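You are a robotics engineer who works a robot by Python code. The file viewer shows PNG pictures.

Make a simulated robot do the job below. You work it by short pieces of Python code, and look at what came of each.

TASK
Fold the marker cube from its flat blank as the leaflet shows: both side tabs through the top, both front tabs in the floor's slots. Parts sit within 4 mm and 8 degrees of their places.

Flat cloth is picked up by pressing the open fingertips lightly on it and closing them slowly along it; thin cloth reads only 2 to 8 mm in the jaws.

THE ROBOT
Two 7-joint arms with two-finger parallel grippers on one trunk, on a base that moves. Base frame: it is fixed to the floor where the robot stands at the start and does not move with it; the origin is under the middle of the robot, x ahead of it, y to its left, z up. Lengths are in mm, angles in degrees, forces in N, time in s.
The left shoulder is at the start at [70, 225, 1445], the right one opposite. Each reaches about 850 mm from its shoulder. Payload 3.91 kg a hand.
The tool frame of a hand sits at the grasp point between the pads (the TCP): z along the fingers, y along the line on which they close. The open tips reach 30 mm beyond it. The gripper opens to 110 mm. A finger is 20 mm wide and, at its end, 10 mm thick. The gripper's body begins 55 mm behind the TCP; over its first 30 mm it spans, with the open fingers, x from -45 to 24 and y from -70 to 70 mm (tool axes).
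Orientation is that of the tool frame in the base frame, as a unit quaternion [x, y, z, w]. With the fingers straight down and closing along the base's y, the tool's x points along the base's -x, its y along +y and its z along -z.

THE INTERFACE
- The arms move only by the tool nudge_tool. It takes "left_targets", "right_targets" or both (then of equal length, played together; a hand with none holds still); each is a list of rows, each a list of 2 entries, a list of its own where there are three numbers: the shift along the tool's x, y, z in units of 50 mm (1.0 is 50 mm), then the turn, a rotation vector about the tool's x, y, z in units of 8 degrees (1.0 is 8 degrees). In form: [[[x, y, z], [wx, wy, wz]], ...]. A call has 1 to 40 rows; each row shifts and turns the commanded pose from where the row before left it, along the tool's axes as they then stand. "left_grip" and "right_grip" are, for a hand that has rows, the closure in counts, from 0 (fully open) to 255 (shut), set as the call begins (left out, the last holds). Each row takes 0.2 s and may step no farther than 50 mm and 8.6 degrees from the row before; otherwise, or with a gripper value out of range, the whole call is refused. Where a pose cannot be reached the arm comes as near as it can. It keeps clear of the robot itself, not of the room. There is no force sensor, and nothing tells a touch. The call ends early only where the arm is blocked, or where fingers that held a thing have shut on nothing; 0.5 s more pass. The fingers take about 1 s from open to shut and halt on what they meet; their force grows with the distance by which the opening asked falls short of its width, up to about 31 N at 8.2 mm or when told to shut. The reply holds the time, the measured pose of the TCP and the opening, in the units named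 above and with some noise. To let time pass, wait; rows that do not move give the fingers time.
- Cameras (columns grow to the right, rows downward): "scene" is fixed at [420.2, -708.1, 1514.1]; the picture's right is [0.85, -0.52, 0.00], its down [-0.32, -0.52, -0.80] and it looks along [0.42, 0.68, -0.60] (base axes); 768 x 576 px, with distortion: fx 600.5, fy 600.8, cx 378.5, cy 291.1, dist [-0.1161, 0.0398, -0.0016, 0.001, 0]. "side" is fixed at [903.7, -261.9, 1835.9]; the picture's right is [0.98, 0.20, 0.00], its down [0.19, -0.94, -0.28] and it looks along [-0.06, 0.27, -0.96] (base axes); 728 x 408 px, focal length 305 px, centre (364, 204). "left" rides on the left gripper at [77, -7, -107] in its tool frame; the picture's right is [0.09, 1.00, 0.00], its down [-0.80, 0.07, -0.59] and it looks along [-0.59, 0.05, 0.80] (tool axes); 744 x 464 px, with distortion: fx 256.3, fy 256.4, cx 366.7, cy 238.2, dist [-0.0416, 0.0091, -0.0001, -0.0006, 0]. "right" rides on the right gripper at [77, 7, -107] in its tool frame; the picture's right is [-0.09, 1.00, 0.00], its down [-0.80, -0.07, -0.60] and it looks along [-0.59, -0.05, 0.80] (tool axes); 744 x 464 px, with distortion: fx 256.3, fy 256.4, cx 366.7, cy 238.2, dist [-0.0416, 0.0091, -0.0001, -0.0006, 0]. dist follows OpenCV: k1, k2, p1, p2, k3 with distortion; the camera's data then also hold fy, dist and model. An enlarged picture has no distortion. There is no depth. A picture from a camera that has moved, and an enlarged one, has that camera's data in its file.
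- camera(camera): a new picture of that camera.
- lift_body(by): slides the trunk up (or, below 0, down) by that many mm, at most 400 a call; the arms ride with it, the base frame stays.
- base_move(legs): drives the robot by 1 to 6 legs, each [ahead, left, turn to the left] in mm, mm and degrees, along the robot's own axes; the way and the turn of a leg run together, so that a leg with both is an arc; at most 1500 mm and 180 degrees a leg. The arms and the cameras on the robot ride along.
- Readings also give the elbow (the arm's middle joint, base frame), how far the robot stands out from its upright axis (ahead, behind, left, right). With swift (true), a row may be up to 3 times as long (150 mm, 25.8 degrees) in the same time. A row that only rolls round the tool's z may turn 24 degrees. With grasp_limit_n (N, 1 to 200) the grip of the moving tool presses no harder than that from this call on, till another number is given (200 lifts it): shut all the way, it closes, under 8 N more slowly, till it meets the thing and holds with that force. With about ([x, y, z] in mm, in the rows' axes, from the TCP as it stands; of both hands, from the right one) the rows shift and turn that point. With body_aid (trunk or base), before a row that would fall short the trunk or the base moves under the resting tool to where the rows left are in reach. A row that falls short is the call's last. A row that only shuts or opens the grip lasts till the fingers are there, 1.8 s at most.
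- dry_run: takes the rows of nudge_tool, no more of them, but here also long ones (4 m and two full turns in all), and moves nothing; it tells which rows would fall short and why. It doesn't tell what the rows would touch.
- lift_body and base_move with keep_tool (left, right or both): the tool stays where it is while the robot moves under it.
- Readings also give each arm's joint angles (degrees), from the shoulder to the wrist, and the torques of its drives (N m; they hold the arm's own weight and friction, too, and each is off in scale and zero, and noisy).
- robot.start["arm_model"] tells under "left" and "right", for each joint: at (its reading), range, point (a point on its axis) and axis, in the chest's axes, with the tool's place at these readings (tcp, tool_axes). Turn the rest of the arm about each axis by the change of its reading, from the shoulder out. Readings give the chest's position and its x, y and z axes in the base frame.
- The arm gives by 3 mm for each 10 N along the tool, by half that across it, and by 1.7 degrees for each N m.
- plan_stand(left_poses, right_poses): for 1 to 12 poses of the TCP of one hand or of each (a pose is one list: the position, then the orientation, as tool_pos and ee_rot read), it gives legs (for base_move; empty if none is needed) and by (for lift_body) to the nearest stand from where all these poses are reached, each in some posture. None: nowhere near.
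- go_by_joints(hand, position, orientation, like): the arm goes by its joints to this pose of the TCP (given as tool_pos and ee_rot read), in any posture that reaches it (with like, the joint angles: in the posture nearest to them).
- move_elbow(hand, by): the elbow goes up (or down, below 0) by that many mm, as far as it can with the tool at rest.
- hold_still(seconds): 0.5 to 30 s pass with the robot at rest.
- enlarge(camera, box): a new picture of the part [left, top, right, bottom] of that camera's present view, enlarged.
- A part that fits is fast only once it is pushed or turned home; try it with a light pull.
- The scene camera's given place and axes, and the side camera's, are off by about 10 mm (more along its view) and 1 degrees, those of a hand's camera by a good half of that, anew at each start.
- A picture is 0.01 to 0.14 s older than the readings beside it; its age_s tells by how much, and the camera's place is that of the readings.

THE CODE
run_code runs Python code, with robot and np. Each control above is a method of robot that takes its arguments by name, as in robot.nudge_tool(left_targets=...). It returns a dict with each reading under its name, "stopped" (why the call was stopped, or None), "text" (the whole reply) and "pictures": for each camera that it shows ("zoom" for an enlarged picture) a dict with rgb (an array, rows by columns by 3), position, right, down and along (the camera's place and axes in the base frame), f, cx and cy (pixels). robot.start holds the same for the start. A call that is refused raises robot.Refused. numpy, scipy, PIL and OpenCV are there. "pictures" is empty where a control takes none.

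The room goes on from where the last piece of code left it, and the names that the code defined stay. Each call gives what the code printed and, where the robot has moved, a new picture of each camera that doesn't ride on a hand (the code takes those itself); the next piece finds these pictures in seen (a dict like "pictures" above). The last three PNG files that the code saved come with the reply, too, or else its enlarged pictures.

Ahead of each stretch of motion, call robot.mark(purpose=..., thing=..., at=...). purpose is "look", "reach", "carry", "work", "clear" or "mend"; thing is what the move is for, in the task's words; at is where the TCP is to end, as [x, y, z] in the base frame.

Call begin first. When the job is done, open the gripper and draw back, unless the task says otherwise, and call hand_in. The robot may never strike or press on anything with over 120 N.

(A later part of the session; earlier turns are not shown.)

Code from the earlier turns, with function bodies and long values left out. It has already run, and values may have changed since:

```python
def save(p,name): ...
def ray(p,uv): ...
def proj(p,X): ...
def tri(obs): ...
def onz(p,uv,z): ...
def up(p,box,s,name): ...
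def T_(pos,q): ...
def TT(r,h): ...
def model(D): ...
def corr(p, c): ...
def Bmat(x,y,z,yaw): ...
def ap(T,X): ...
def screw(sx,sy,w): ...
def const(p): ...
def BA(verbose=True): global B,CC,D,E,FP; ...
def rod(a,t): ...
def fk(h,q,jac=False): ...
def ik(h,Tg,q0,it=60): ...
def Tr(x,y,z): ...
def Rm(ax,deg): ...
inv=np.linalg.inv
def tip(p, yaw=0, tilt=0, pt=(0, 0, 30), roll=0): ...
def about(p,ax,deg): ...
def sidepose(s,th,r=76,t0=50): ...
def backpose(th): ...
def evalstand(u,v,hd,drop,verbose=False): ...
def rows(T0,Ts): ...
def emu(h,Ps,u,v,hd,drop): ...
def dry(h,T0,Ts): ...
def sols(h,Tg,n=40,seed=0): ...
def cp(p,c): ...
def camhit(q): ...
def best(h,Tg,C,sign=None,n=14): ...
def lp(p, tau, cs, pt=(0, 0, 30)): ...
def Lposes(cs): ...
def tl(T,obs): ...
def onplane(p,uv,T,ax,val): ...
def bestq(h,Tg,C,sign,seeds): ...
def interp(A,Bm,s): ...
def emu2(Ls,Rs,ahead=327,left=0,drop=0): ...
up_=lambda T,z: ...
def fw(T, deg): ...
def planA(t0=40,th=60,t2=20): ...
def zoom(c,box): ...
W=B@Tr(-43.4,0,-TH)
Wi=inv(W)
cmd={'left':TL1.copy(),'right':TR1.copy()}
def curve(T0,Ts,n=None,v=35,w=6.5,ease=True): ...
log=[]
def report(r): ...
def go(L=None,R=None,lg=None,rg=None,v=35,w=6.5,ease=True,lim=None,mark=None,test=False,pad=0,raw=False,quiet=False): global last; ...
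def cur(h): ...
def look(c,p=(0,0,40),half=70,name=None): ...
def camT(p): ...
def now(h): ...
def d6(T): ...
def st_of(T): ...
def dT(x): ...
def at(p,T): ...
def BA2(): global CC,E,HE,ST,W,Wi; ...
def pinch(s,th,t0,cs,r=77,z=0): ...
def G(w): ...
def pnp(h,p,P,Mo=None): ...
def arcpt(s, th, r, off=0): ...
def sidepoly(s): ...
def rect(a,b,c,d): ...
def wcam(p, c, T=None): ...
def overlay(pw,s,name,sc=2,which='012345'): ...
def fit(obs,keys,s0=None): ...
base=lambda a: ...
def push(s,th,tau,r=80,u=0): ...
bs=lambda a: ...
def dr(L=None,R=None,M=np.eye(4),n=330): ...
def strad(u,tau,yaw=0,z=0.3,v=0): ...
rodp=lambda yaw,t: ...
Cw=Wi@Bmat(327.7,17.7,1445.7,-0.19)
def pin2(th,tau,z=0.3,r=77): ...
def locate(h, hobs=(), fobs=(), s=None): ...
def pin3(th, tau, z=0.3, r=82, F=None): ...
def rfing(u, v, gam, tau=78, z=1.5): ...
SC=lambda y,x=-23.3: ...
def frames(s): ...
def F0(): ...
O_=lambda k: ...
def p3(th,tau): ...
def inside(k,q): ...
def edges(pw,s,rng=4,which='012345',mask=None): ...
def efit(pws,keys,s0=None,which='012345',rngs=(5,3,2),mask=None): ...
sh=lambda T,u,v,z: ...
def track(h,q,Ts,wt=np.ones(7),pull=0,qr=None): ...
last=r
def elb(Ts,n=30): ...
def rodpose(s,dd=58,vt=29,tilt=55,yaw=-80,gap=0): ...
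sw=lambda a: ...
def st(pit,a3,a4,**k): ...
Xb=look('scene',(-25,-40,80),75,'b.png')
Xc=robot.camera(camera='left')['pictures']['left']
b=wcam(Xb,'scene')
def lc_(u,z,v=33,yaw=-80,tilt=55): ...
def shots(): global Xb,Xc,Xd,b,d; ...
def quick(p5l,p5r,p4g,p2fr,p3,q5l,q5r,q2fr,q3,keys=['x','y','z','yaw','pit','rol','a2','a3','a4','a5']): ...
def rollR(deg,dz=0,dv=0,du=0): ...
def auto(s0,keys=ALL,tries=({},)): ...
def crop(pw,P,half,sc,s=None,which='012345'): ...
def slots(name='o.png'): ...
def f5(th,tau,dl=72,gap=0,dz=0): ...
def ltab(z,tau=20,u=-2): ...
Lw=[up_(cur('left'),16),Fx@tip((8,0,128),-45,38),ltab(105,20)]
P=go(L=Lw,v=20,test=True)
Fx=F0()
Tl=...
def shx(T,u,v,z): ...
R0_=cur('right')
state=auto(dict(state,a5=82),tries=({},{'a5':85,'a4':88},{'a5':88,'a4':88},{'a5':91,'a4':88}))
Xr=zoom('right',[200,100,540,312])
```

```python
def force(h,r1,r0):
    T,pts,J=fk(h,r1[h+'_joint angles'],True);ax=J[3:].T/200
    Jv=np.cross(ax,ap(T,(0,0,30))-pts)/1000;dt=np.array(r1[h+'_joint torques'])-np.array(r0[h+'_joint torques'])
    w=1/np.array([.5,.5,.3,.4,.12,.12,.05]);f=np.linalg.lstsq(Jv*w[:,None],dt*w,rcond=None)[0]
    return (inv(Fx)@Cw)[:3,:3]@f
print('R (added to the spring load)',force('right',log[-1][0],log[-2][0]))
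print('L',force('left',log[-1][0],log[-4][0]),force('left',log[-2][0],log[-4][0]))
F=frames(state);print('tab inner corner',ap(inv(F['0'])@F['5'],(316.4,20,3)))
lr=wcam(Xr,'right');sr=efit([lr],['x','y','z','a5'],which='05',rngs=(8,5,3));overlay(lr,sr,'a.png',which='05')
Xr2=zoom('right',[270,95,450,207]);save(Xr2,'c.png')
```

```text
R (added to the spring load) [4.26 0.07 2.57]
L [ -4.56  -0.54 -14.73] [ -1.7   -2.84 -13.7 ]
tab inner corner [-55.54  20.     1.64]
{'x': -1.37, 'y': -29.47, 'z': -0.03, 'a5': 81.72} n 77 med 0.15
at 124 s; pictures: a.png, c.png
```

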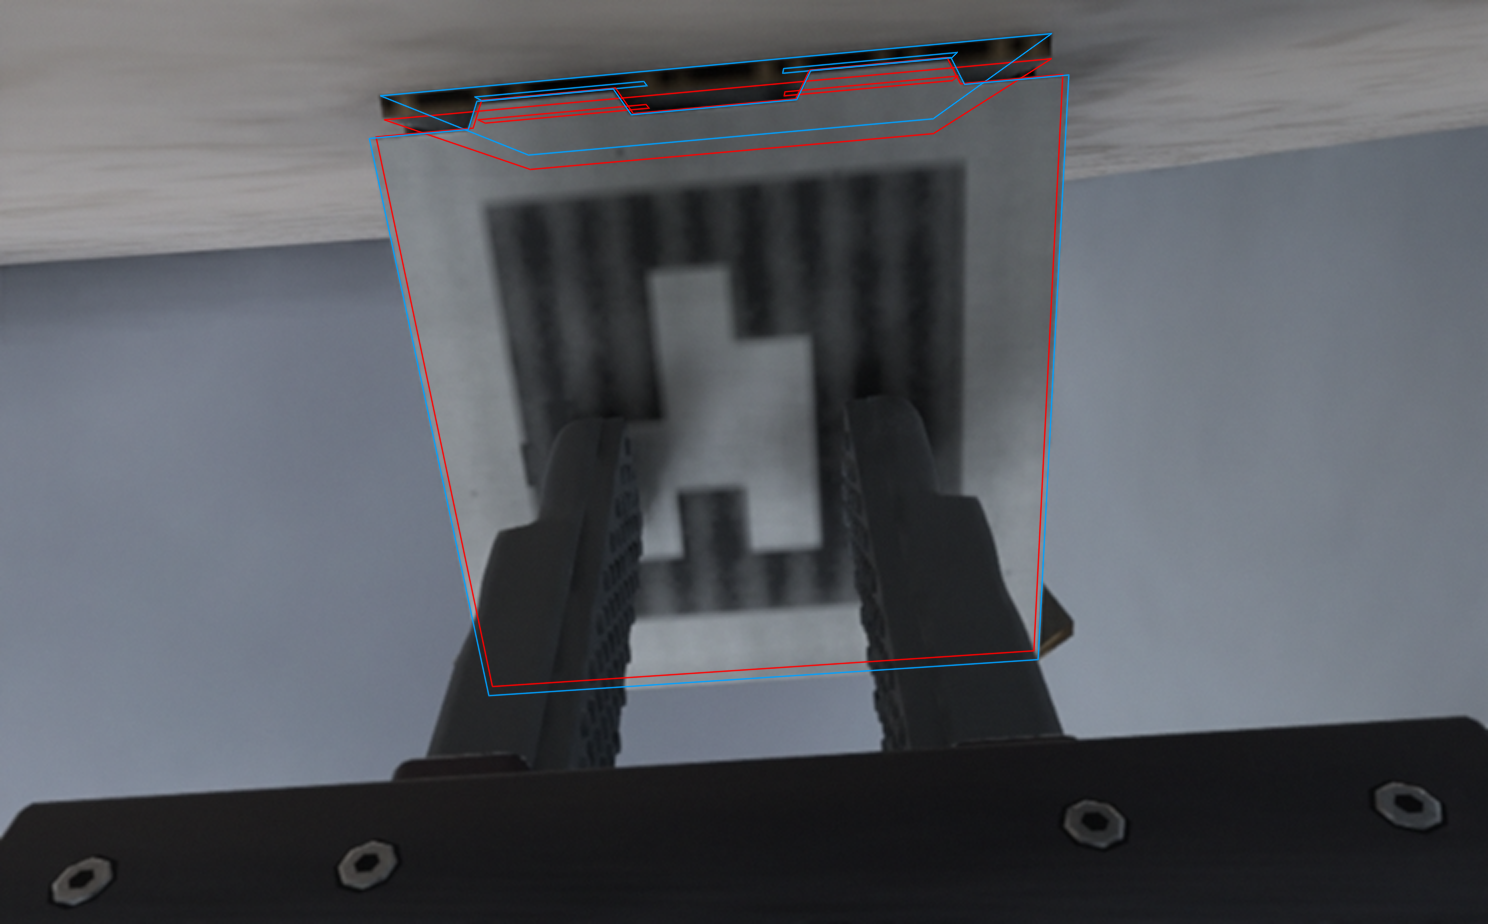

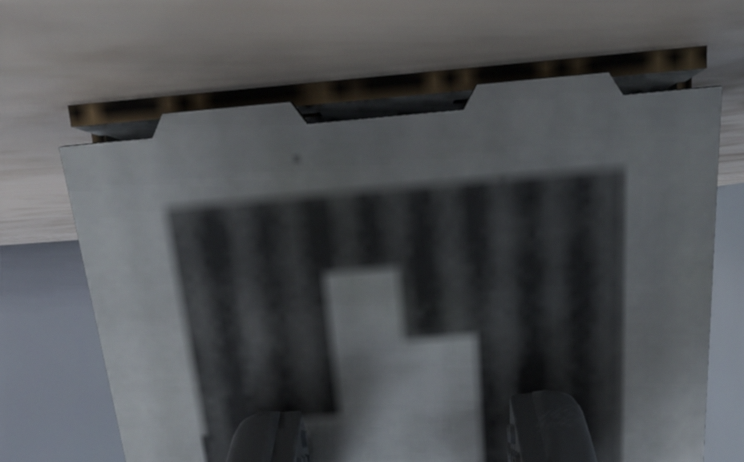

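```python
R0_=cur('right');L0_=cur('left')
r=go(R=[shx(R0_,1,0,0),shx(R0_,3,0,1),shx(R0_,3.5,0,3.5),shx(R0_,3.5,0,6)],L=[shx(L0_,-0.5,0.3,-2),shx(L0_,-1.2,0.4,-2.6)]+[shx(L0_,-1.2,0.4,-2.6)]*2,raw=True,mark=('work','front tabs into the floor slots','right'))
print('R',force('right',log[-1][0],log[-3][0]),'L',force('left',log[-1][0],log[-5][0]))
shots()
state=auto(dict(state),tries=({},{'a5':85,'a4':88},{'a5':88,'a4':88},{'a5':92,'a4':88},{'a5':94,'a4':86}));save(Xb,'b.png')
F=frames(state);print('tab inner corner',ap(inv(F['0'])@F['5'],(316.4,20,3)))
Xr=zoom('right',[240,80,480,230]);save(Xr,'c.png')
```

```text
t 125.2 stopped None trunk [-940.0, 0.0]
left tip [  5.4 -28.4 101.9] err [ 4.3 -1.4  7.3] rot [ 0.5 -1.2  0.2] w 82.7 q [ -6.  -7. -34.  89.  77. -60.   0.] tq [-3.56, -3.88, -3.68, -0.42, -0.12, -2.96, -0.16] elb [-306.  141.  345.]
right tip [-49.8 -52.2  59.1] err [-6.1 -3.5 -4.3] rot [-0.4  0.6  0.3] w 30.5 q [  1.  19. -73.  70.  26.  12.  23.] tq [11.08, -7.43, 3.31, 11.49, 1.47, 2.3, 0.01] elb [-438. -322.  355.]
R [9.62 0.08 3.48] L [ -7.89   0.63 -18.47]
{'x': -2.05, 'y': -30.73, 'z': 0.34, 'yaw': 24.57, 'pit': 0.21, 'rol': -0.0, 'a1': 90.68, 'a2': 89.38, 'a3': 89.36, 'a4': 90.07, 'a5': 82.37} n 378 med 0.22
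{'x': -2.05, 'y': -30.73, 'z': 0.34, 'yaw': 24.57, 'pit': 0.21, 'rol': -0.0, 'a1': 90.68, 'a2': 89.38, 'a3': 89.36, 'a4': 90.07, 'a5': 82.37} n 378 med 0.22
{'x': -1.92, 'y': -30.65, 'z': 0.37, 'yaw': 24.47, 'pit': 0.09, 'rol': -0.02, 'a1': 90.68, 'a2': 89.32, 'a3': 89.55, 'a4': 89.82, 'a5': 90.36} n 333 med 0.29
{'x': -1.92, 'y': -30.65, 'z': 0.37, 'yaw': 24.46, 'pit': 0.09, 'rol': -0.02, 'a1': 90.68, 'a2': 89.31, 'a3': 89.56, 'a4': 89.82, 'a5': 90.45} n 350 med 0.27
{'x': -1.96, 'y': -30.71, 'z': 0.4, 'yaw': 24.51, 'pit': 0.1, 'rol': -0.01, 'a1': 90.67, 'a2': 89.35, 'a3': 89.54, 'a4': 89.79, 'a5': 91.24} n 324 med 0.28
tab inner corner [-55.55  20.     1.71]
at 125 s; pictures: scene, side, a.png, b.png, c.png
```

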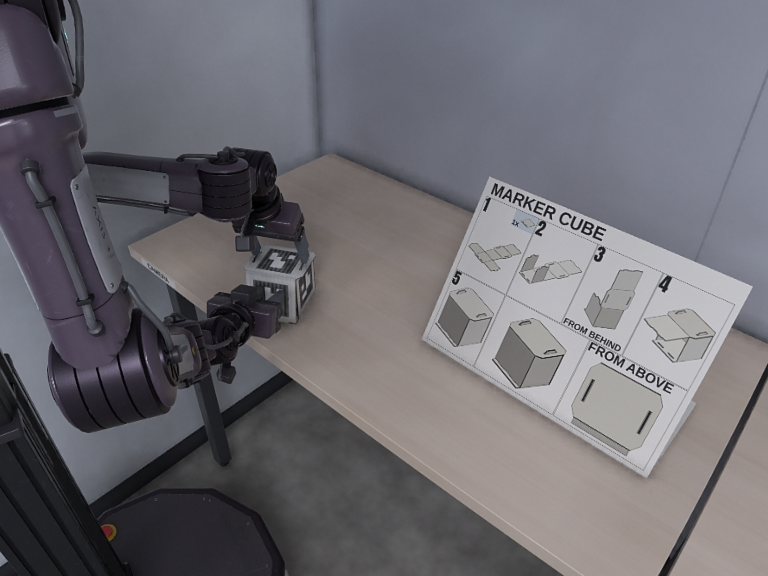

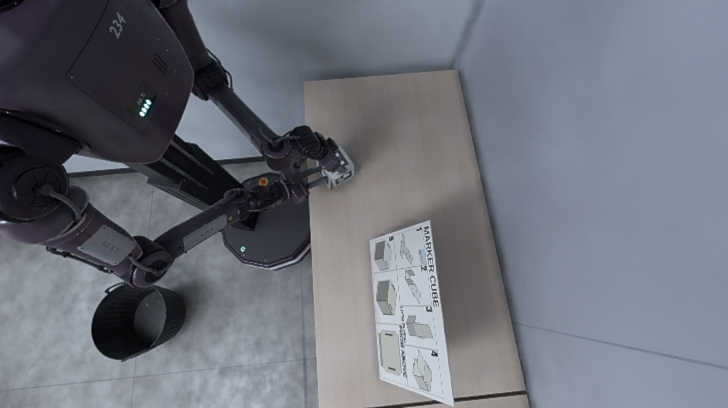

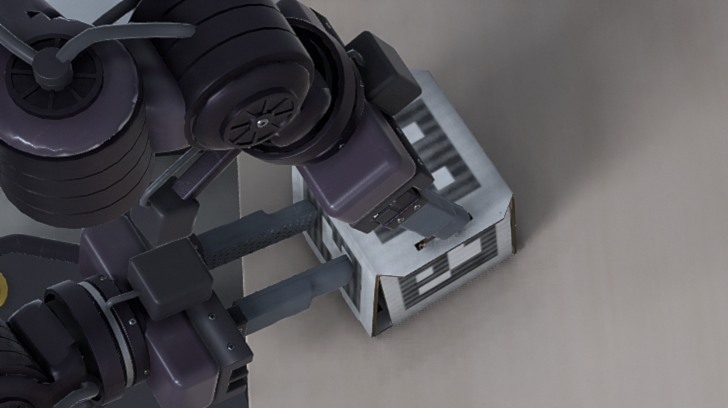

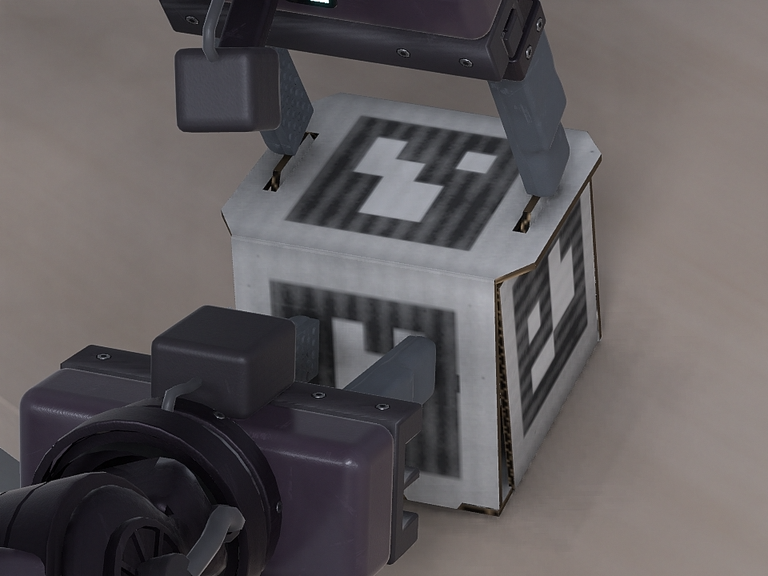

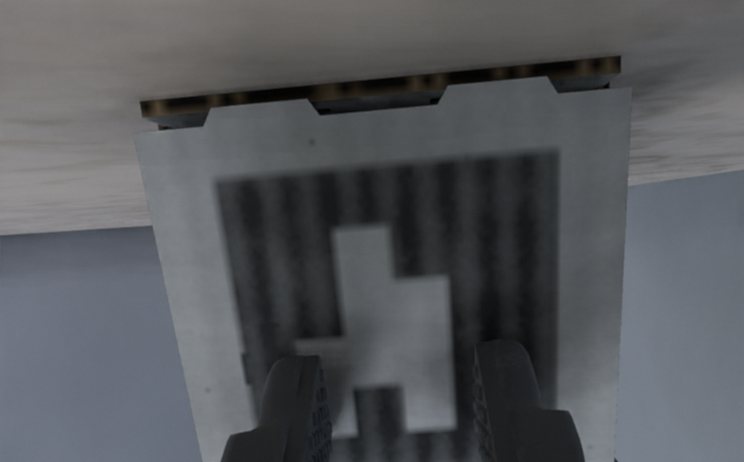

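```python
Fx=F0();L0_=cur('left')
def fl(u,z,tau=80): return Fx@tip((u,0,z),0,tau,(-10,0,30))
print(ap(inv(Fx)@cur('right'),(-10,0,30)))
Rw=[fl(-51,70,73),fl(-60,76,74),fl(-76,84,76)]
print(dr(R=Rw+[fl(-50,80),fl(-22,80),fl(-22,97)]))
r=go(R=Rw,L=[shx(L0_,1.0,-0.3,0)],v=7,mark=('mend','front panel 5','right'),quiet=True)
r=go(R=[cur('right')],rg=G(99),raw=True)
shots()
state=auto(dict(state,a5=42,a3=90),tries=({},{'a5':45},{'a5':40}));save(Xb,'b.png')
Xr=robot.camera(camera='right')['pictures']['right'];save(Xr,'c.png')
```

```text
[-42.29   0.93  72.81]
every row is in reach
t 128.2 stopped None trunk [-940.0, 0.0]
left tip [  5.1 -28.5 101.8] err [ 2.9 -1.6  7.2] rot [ 0.3 -0.8  0.3] w 82.8 q [ -6.  -7. -34.  89.  77. -60.   0.] tq [-2.75, -2.58, -2.29, -0.15, -0.24, -2.23, -0.16] elb [-303.  142.  347.]
right tip [-72.5 -64.4  75. ] err [ 0.8 -1.1  0.7] rot [-0.   0.2  0.2] w 99.5 q [ -2.  22. -73.  73.  30.  18.  23.] tq [3.96, -1.1, 0.94, 7.26, 0.72, 0.81, -0.03] elb [-460. -335.  362.]
{'x': -2.02, 'y': -30.68, 'z': 0.51, 'yaw': 24.49, 'pit': -0.1, 'rol': 0.06, 'a1': 90.55, 'a2': 89.37, 'a3': 89.42, 'a4': 89.74, 'a5': 46.11} n 358 med 0.21
{'x': -2.02, 'y': -30.68, 'z': 0.51, 'yaw': 24.49, 'pit': -0.1, 'rol': 0.06, 'a1': 90.55, 'a2': 89.37, 'a3': 89.42, 'a4': 89.74, 'a5': 46.11} n 358 med 0.21
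{'x': -2.02, 'y': -30.68, 'z': 0.5, 'yaw': 24.48, 'pit': -0.1, 'rol': 0.05, 'a1': 90.56, 'a2': 89.37, 'a3': 89.42, 'a4': 89.74, 'a5': 46.1} n 357 med 0.22
at 128 s; pictures: scene, side, a.png, b.png, c.png
```

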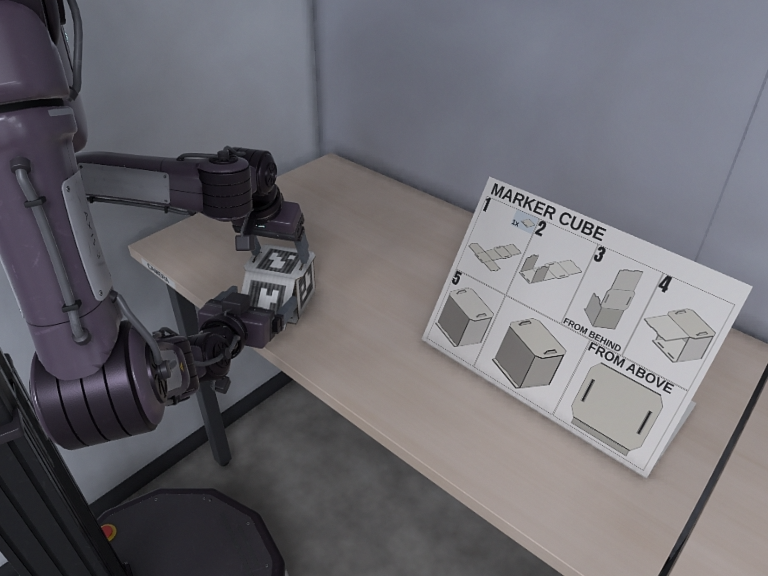

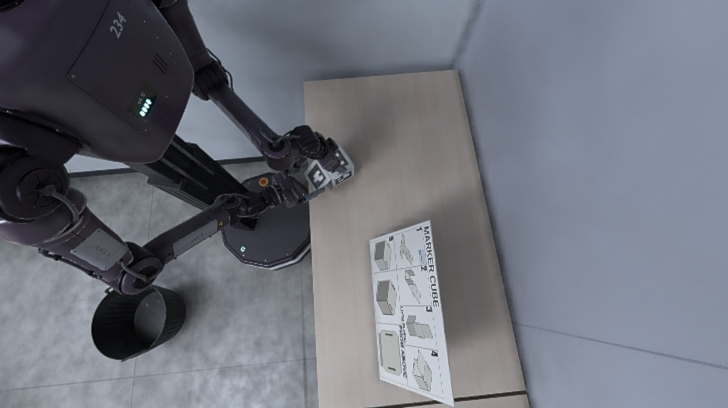

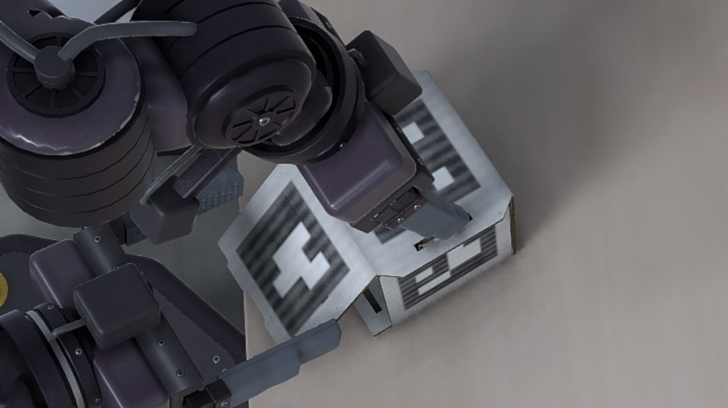

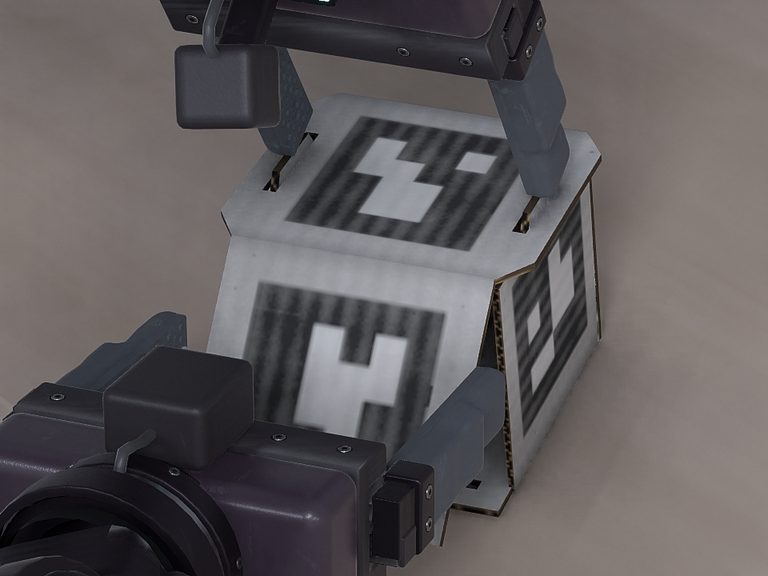

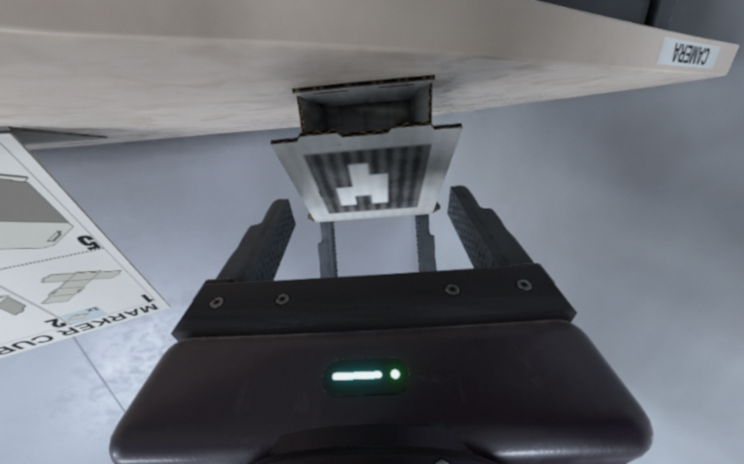

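```python
shots()
print(state)
print(cur('left'));print(cur('right'))
```

```text
{'x': np.float64(-2.0237578361073294), 'y': np.float64(-30.675894057380457), 'yaw': np.float64(24.485050735008606), 'a1': np.float64(90.55419210821493), 'a2': np.float64(89.37057553966225), 'a3': np.float64(89.41695738380122), 'a4': np.float64(89.74102430959937), 'a5': np.float64(46.10606345047465), 'z': np.float64(0.5055034992609254), 'pit': np.float64(-0.09521074933424209), 'rol': np.float64(0.05652990930091537)}
[[ -0.86  -0.41   0.31  -7.19]
 [ -0.39   0.91   0.14 -31.11]
 [ -0.34  -0.    -0.94 122.81]
 [  0.     0.     0.     1.  ]]
[[ -0.22  -0.42   0.88 -99.84]
 [ -0.1    0.91   0.4  -75.43]
 [ -0.97   0.    -0.24  81.55]
 [  0.     0.     0.     1.  ]]
at 128 s; pictures: b.png, a.png, c.png
```

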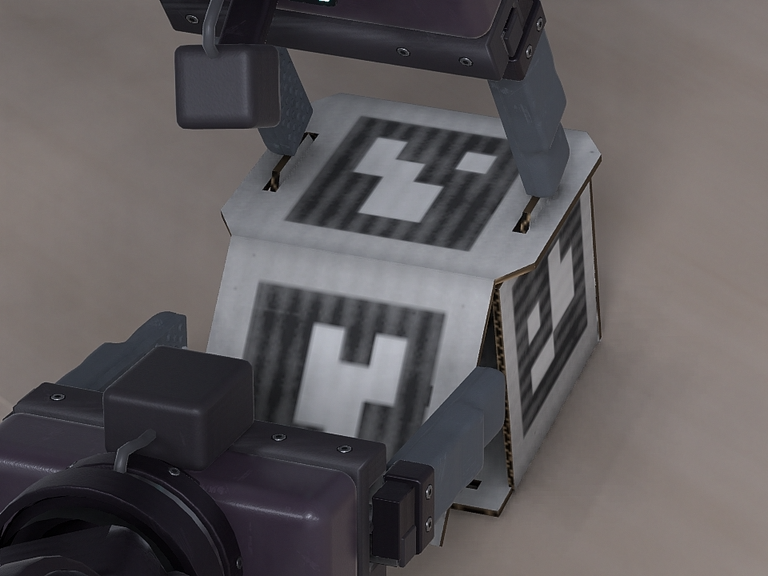

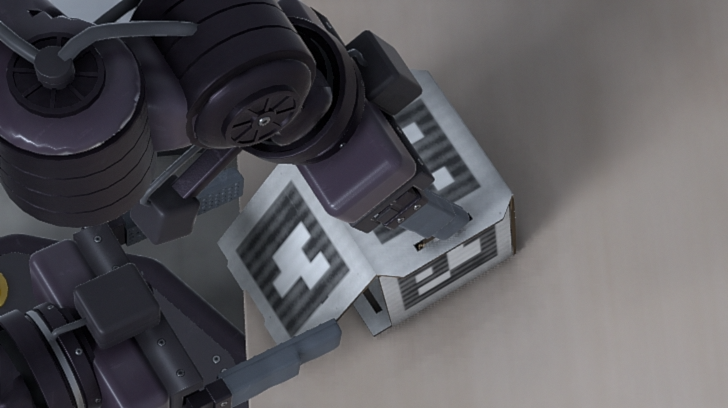

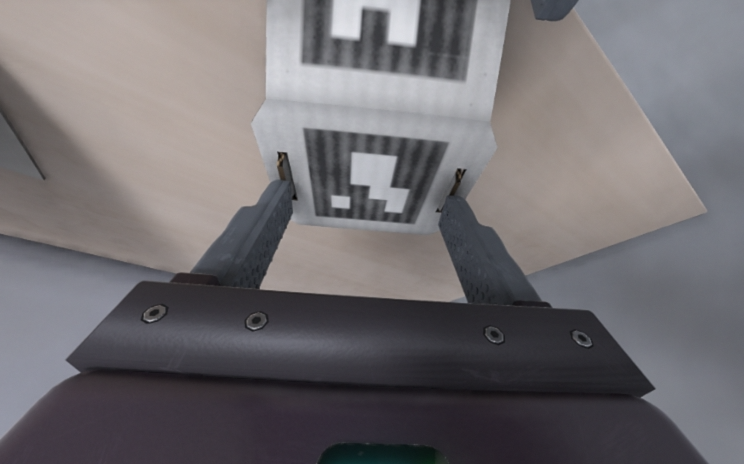

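```python
Xr=robot.camera(camera='right')['pictures']['right'];save(Xr,'a.png')
Fx=F0();print(inv(Fx)@cur('right'));print(inv(Fx)@cur('left'))
print([k for k in last.keys()])
import os;print(os.getcwd(),os.listdir('.'))
```

```text
[[  -0.24   -0.      0.97 -107.57]
 [  -0.      1.      0.     -0.19]
 [  -0.97    0.     -0.24   81.55]
 [   0.      0.      0.      1.  ]]
[[ -0.94   0.     0.34  -4.89]
 [  0.     1.    -0.     1.74]
 [ -0.34  -0.    -0.94 122.81]
 [  0.     0.     0.     1.  ]]
['stopped', 'text', 'clock', 'left_tool_pos', 'left_ee_rot', 'left_width', 'left_joint angles', 'left_joint torques', 'left_elbow', 'right_tool_pos', 'right_ee_rot', 'right_width', 'right_joint angles', 'right_joint torques', 'right_elbow', "right joints allow a turn about the tool's z of", 'trunk travel left (down, up)', 'robot x, y, heading', 'stands out', 'chest position', 'chest axes', 'pictures']
/workdir/runs/start0 ['now.json', '.link', '.new', 'a.png', '.mark', 'c.png', '.shown', 'printed.txt', 'left.png', 'pics', 'o.png', 'b.png', 'right.png']
at 128 s; pictures: a.png
```

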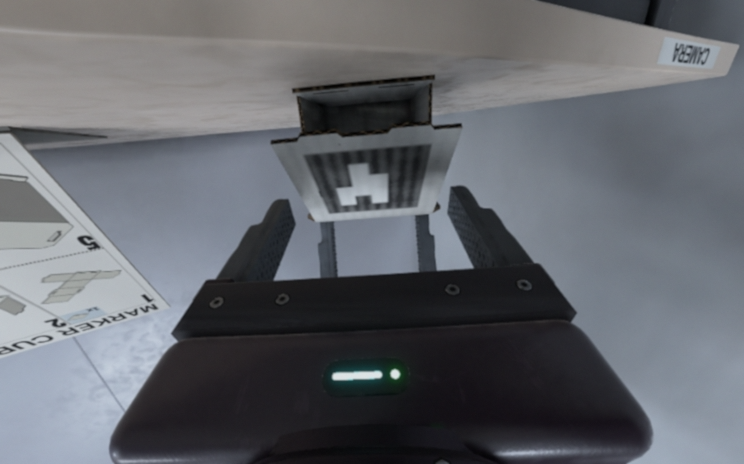

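```python
z=robot.camera(camera='scene')['pictures']['scene'];save(z,'a.png')
z=look('scene',(170,-400,90),130,'b.png')
z=zoom('right',[0,130,190,350]);
from PIL import Image
Image.fromarray(np.ascontiguousarray(z['rgb'][::-1,::-1])).save('c.png')
```

```text
at 128 s; pictures: a.png, b.png, c.png
```

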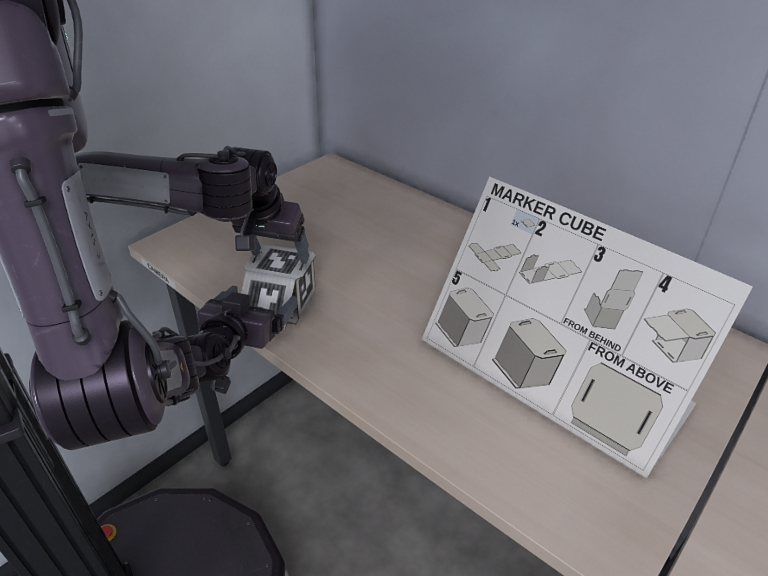

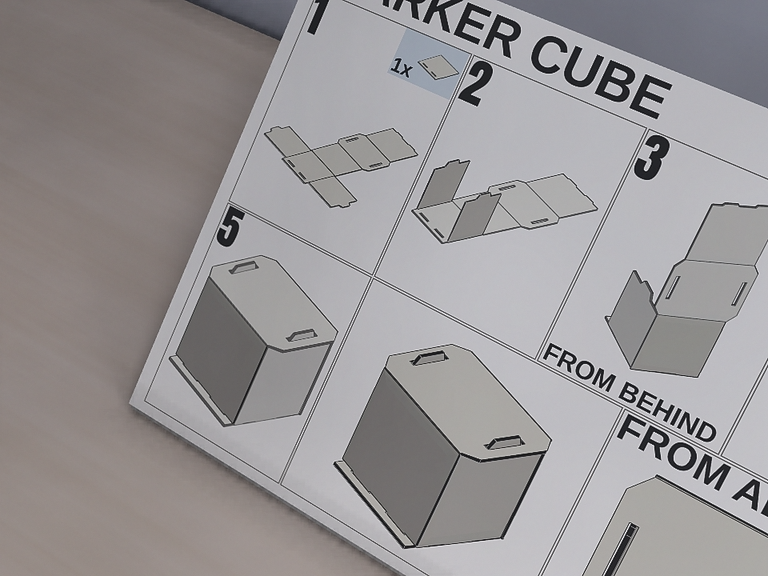

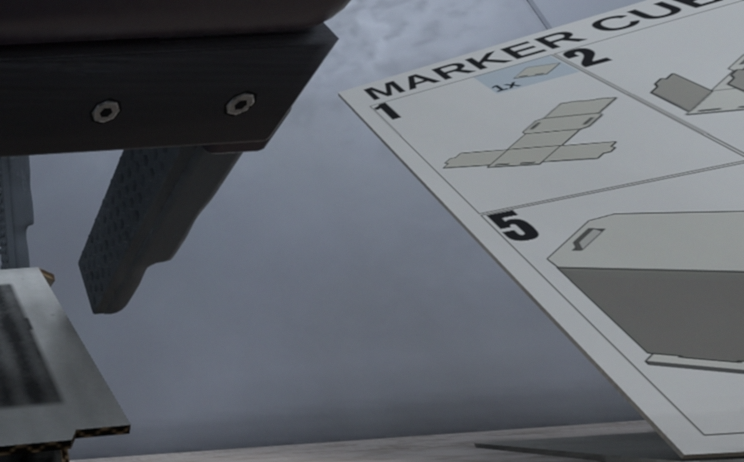

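```python
Fx=F0()
go(R=[fl(-50,80),fl(-24,80),fl(-22,84)],v=22,mark=('mend','top of the marker cube'))
i0=len(log)-1
go(R=[fl(-22,91)],v=6,mark=('mend','top of the marker cube'))
print(force('right',log[-1][0],log[i0][0]),force('left',log[-1][0],log[i0][0]))
shots();state=auto(dict(state),tries=({},{'a5':48}));print({k:round(float(v),2) for k,v in state.items()})
```

```text
t 129.4 stopped None trunk [-940.0, 0.0]
left tip [  4.9 -28.5 101.8] err [ 2.8 -1.6  7.2] rot [ 0.3 -0.8  0.3] w 83.1 q [ -6.  -7. -34.  89.  77. -60.   0.] tq [-2.9, -2.03, -2.24, 0.11, -0.27, -2.11, -0.12] elb [-304.  141.  349.]
right tip [-20.1 -40.   74.1] err [ 3.6  0.5 -0.1] rot [0.  0.1 0.2] w 99.5 q [  2.  13. -71.  62.  28.  23.  24.] tq [5.23, -2.62, 0.74, 7.26, 0.69, 0.79, -0.06] elb [-425. -296.  350.]
t 130.0 stopped None trunk [-940.0, 0.0]
left tip [  4.9 -28.5 101.8] err [ 2.8 -1.6  7.2] rot [ 0.3 -0.8  0.3] w 83.1 q [ -6.  -7. -34.  89.  77. -60.   0.] tq [-2.53, -1.82, -2.19, -0.1, -0.17, -2.16, -0.21] elb [-304.  141.  349.]
right tip [-23.5 -41.1  79.9] err [ 0.1 -0.6 -1.3] rot [-0.1  0.1  0.2] w 99.5 q [  2.  14. -71.  64.  28.  22.  23.] tq [5.8, -3.64, 1.04, 8.16, 0.95, 1.17, 0.04] elb [-429. -301.  350.]
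[ 0.46 -0.07  1.9 ] [-0.04  0.37  0.13]
{'x': -2.46, 'y': -31.14, 'z': 0.46, 'yaw': 24.59, 'pit': 0.13, 'rol': -0.05, 'a1': 90.53, 'a2': 89.39, 'a3': 89.47, 'a4': 88.65, 'a5': 45.25} n 333 med 0.26
{'x': -2.47, 'y': -31.14, 'z': 0.46, 'yaw': 24.6, 'pit': 0.13, 'rol': -0.05, 'a1': 90.53, 'a2': 89.39, 'a3': 89.47, 'a4': 88.65, 'a5': 45.25} n 332 med 0.26
{'x': -2.46, 'y': -31.14, 'yaw': 24.59, 'a1': 90.53, 'a2': 89.39, 'a3': 89.47, 'a4': 88.65, 'a5': 45.25, 'z': 0.46, 'pit': 0.13, 'rol': -0.05}
at 130 s; pictures: scene, side, b.png, a.png, c.png
```

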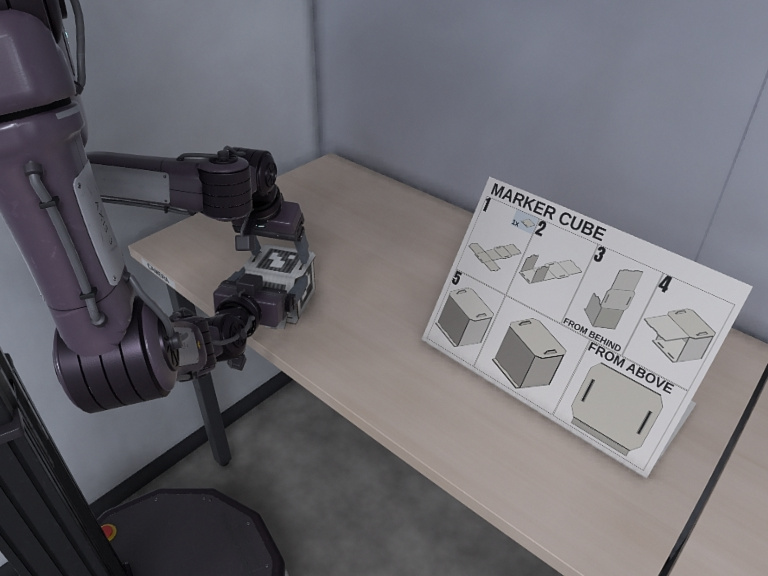

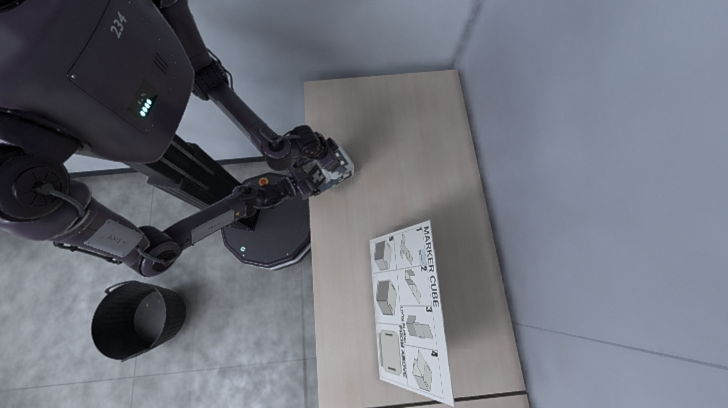

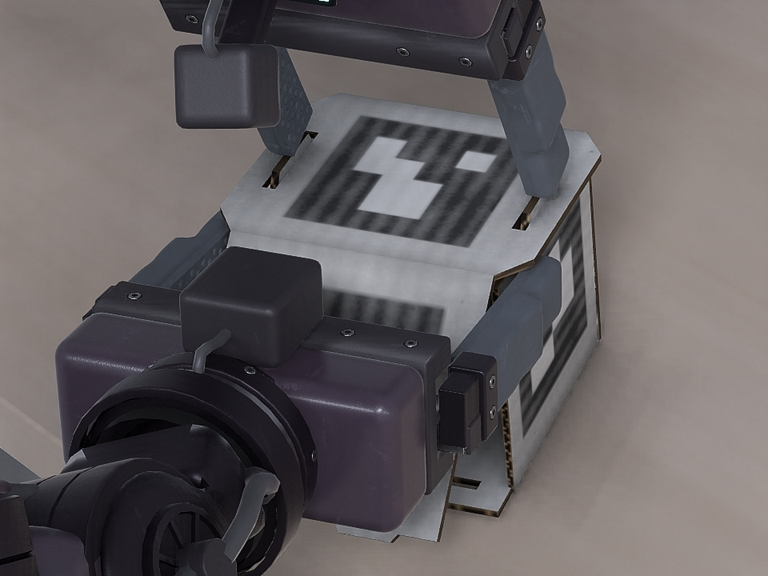

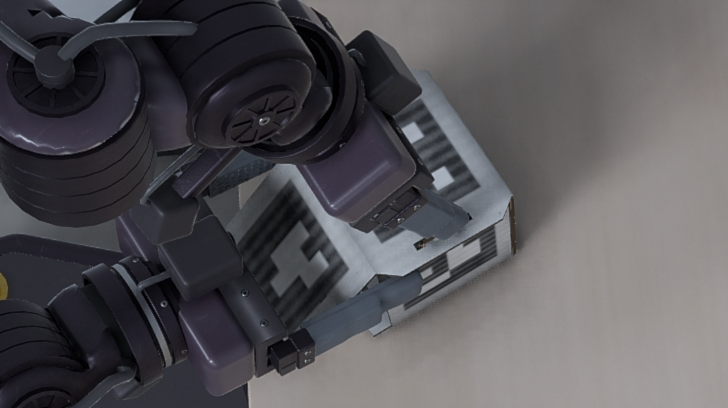

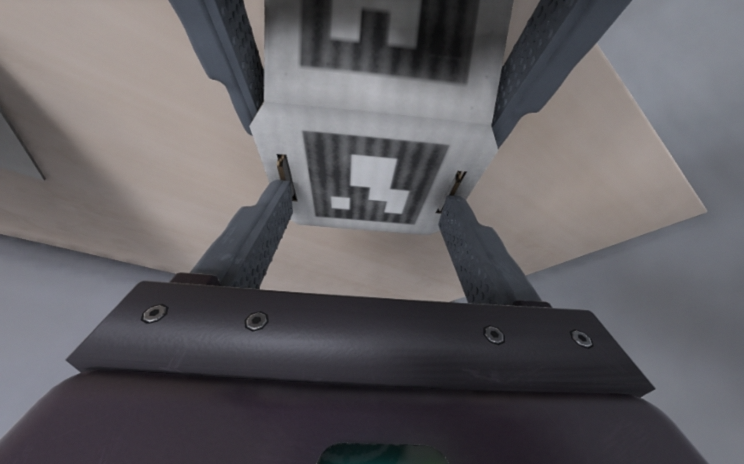

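```python
go(R=[fl(-22,95.5)],v=5,mark=('mend','top of the marker cube'))
print(force('right',log[-1][0],log[i0][0]),force('left',log[-1][0],log[i0][0]))
shots();state=auto(dict(state,a4=86.5),tries=({},{'a4':88}));print({k:round(float(v),2) for k,v in state.items()})
```

```text
t 130.9 stopped None trunk [-940.0, 0.0]
left tip [  4.9 -28.5 101.8] err [ 2.7 -1.6  7.2] rot [ 0.3 -0.8  0.3] w 83.1 q [ -6.  -7. -34.  89.  77. -60.   0.] tq [-2.39, -2.32, -2.07, -0.25, -0.09, -2.16, -0.17] elb [-304.  141.  349.]
right tip [-21.6 -41.4  85.4] err [ 2.  -0.8 -0.3] rot [0.  0.2 0.2] w 99.5 q [  2.  15. -71.  66.  28.  21.  23.] tq [5.66, -2.89, 1.28, 7.1, 0.71, 0.88, 0.01] elb [-427. -306.  349.]
[ 0.97 -0.29 -0.03] [-0.24  0.64  0.55]
{'x': -2.44, 'y': -30.99, 'z': 0.48, 'yaw': 24.56, 'pit': 0.03, 'rol': 0.01, 'a1': 90.48, 'a2': 89.41, 'a3': 89.44, 'a4': 84.66, 'a5': 45.02} n 353 med 0.27
{'x': -2.42, 'y': -30.95, 'z': 0.47, 'yaw': 24.53, 'pit': 0.02, 'rol': 0.02, 'a1': 90.49, 'a2': 89.4, 'a3': 89.43, 'a4': 84.68, 'a5': 45.14} n 354 med 0.27
{'x': -2.44, 'y': -30.99, 'yaw': 24.56, 'a1': 90.48, 'a2': 89.41, 'a3': 89.44, 'a4': 84.66, 'a5': 45.02, 'z': 0.48, 'pit': 0.03, 'rol': 0.01}
at 131 s; pictures: scene, side, b.png, a.png, c.png
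```

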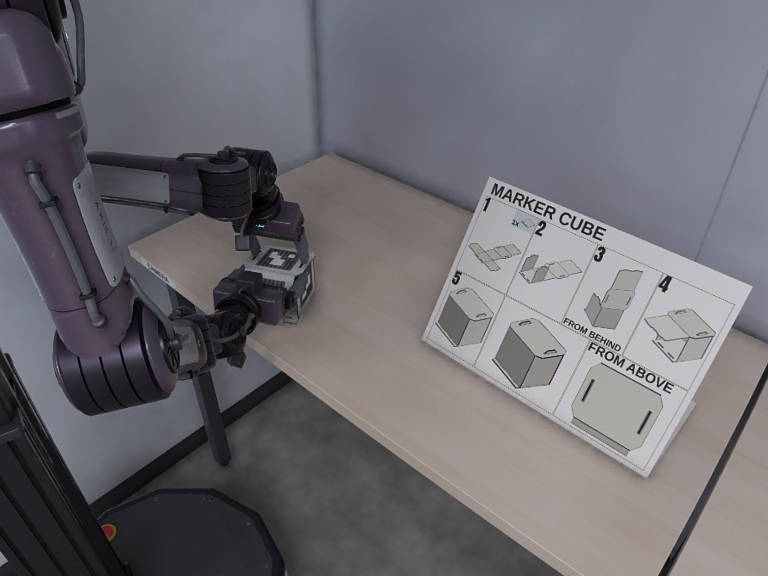

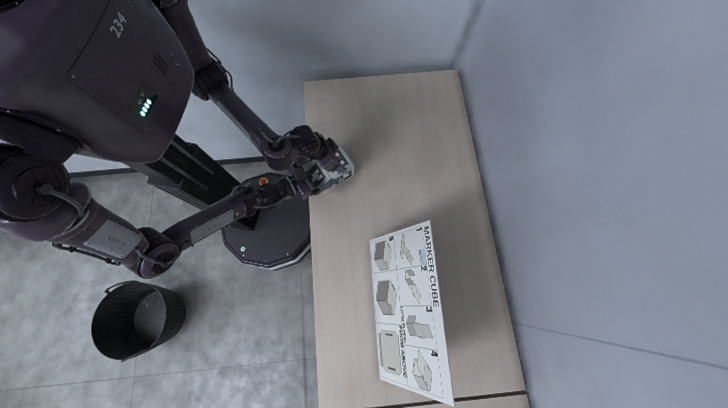

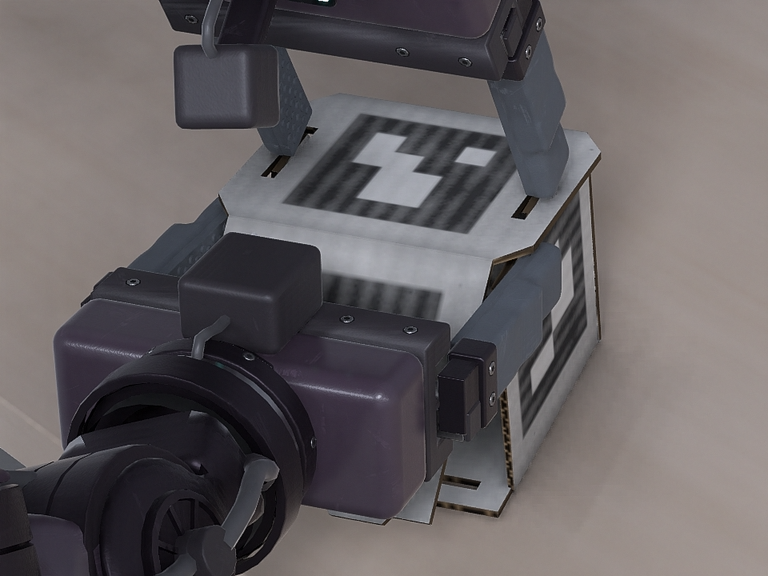

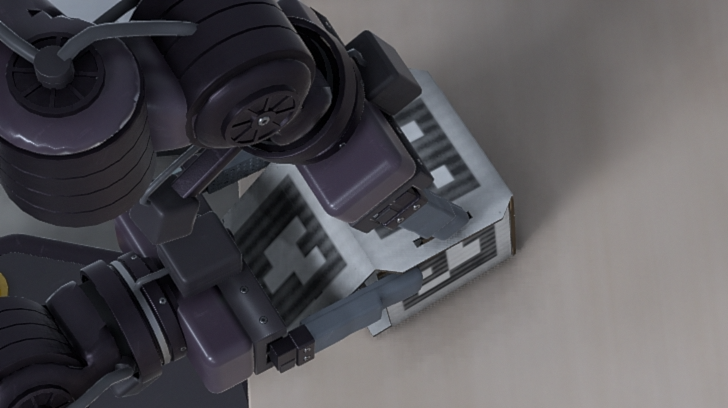

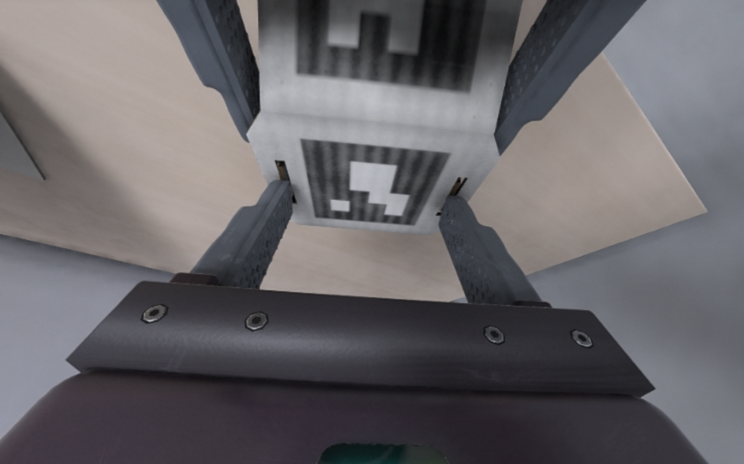

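```python
Fx=F0();H5=ap(inv(Fx)@frames(dict(state,z=0,pit=0))['4'],(225,0,1.5));print(H5)
go(R=[fl(-30,88),fl(-70,86,76),f5(39,68,62,gap=6)],v=28,mark=('reach','front of the marker cube'))
go(R=[f5(39,58,80,gap=5)],rg=G(30),v=7,w=3,mark=('reach','front of the marker cube'))
shots();state=auto(dict(state),tries=({},{'a4':87},{'a4':88.5}));print({k:round(float(v),2) for k,v in state.items()})
```

```text
[-43.64  -0.03 100.75]
t 132.6 stopped None trunk [-940.0, 0.0]
left tip [  4.7 -28.5 101.8] err [ 2.6 -1.6  7.2] rot [ 0.3 -0.8  0.3] w 83.1 q [ -6.  -7. -34.  89.  77. -60.   0.] tq [-2.22, -2.44, -2.17, 0.06, -0.19, -2.12, -0.17] elb [-301.  139.  349.]
right tip [-85.4 -69.   77.4] err [1.5 0.6 0.6] rot [0.2 0.  0.1] w 99.5 q [ -2.  28. -74.  83.  27.   6.  22.] tq [3.73, -0.97, 1.45, 7.31, 0.57, 0.86, 0.01] elb [-467. -362.  367.]
t 133.9 stopped None trunk [-940.0, 0.0]
left tip [  4.2 -27.2 101.1] err [ 2.1 -0.3  6.5] rot [ 0.3 -0.8  0.3] w 83.1 q [ -6.  -7. -34.  89.  77. -60.   0.] tq [-2.11, -2.33, -2.14, -0.07, -0.13, -2.11, -0.19] elb [-301.  139.  349.]
right tip [-95.5 -75.2  63.6] err [ 2.1 -0.7 -0.3] rot [-0.2  0.   0.1] w 30.0 q [ -2.  30. -74.  88.  23.  -7.  21.] tq [4.21, 0.26, 1.58, 7.83, 0.49, 0.67, -0.01] elb [-469. -368.  374.]
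{'x': -2.6, 'y': -30.91, 'z': 0.48, 'yaw': 24.45, 'pit': -0.02, 'rol': 0.07, 'a1': 90.55, 'a2': 89.43, 'a3': 89.38, 'a4': 84.73, 'a5': 45.44} n 437 med 0.19
{'x': -2.6, 'y': -30.91, 'z': 0.48, 'yaw': 24.46, 'pit': -0.02, 'rol': 0.06, 'a1': 90.53, 'a2': 89.43, 'a3': 89.38, 'a4': 84.73, 'a5': 45.44} n 436 med 0.19
{'x': -2.6, 'y': -30.91, 'z': 0.48, 'yaw': 24.45, 'pit': -0.02, 'rol': 0.07, 'a1': 90.55, 'a2': 89.43, 'a3': 89.38, 'a4': 84.73, 'a5': 45.44} n 437 med 0.19
{'x': -2.6, 'y': -30.91, 'yaw': 24.45, 'a1': 90.55, 'a2': 89.43, 'a3': 89.38, 'a4': 84.73, 'a5': 45.44, 'z': 0.48, 'pit': -0.02, 'rol': 0.07}
at 134 s; pictures: scene, side, b.png, a.png, c.png
```

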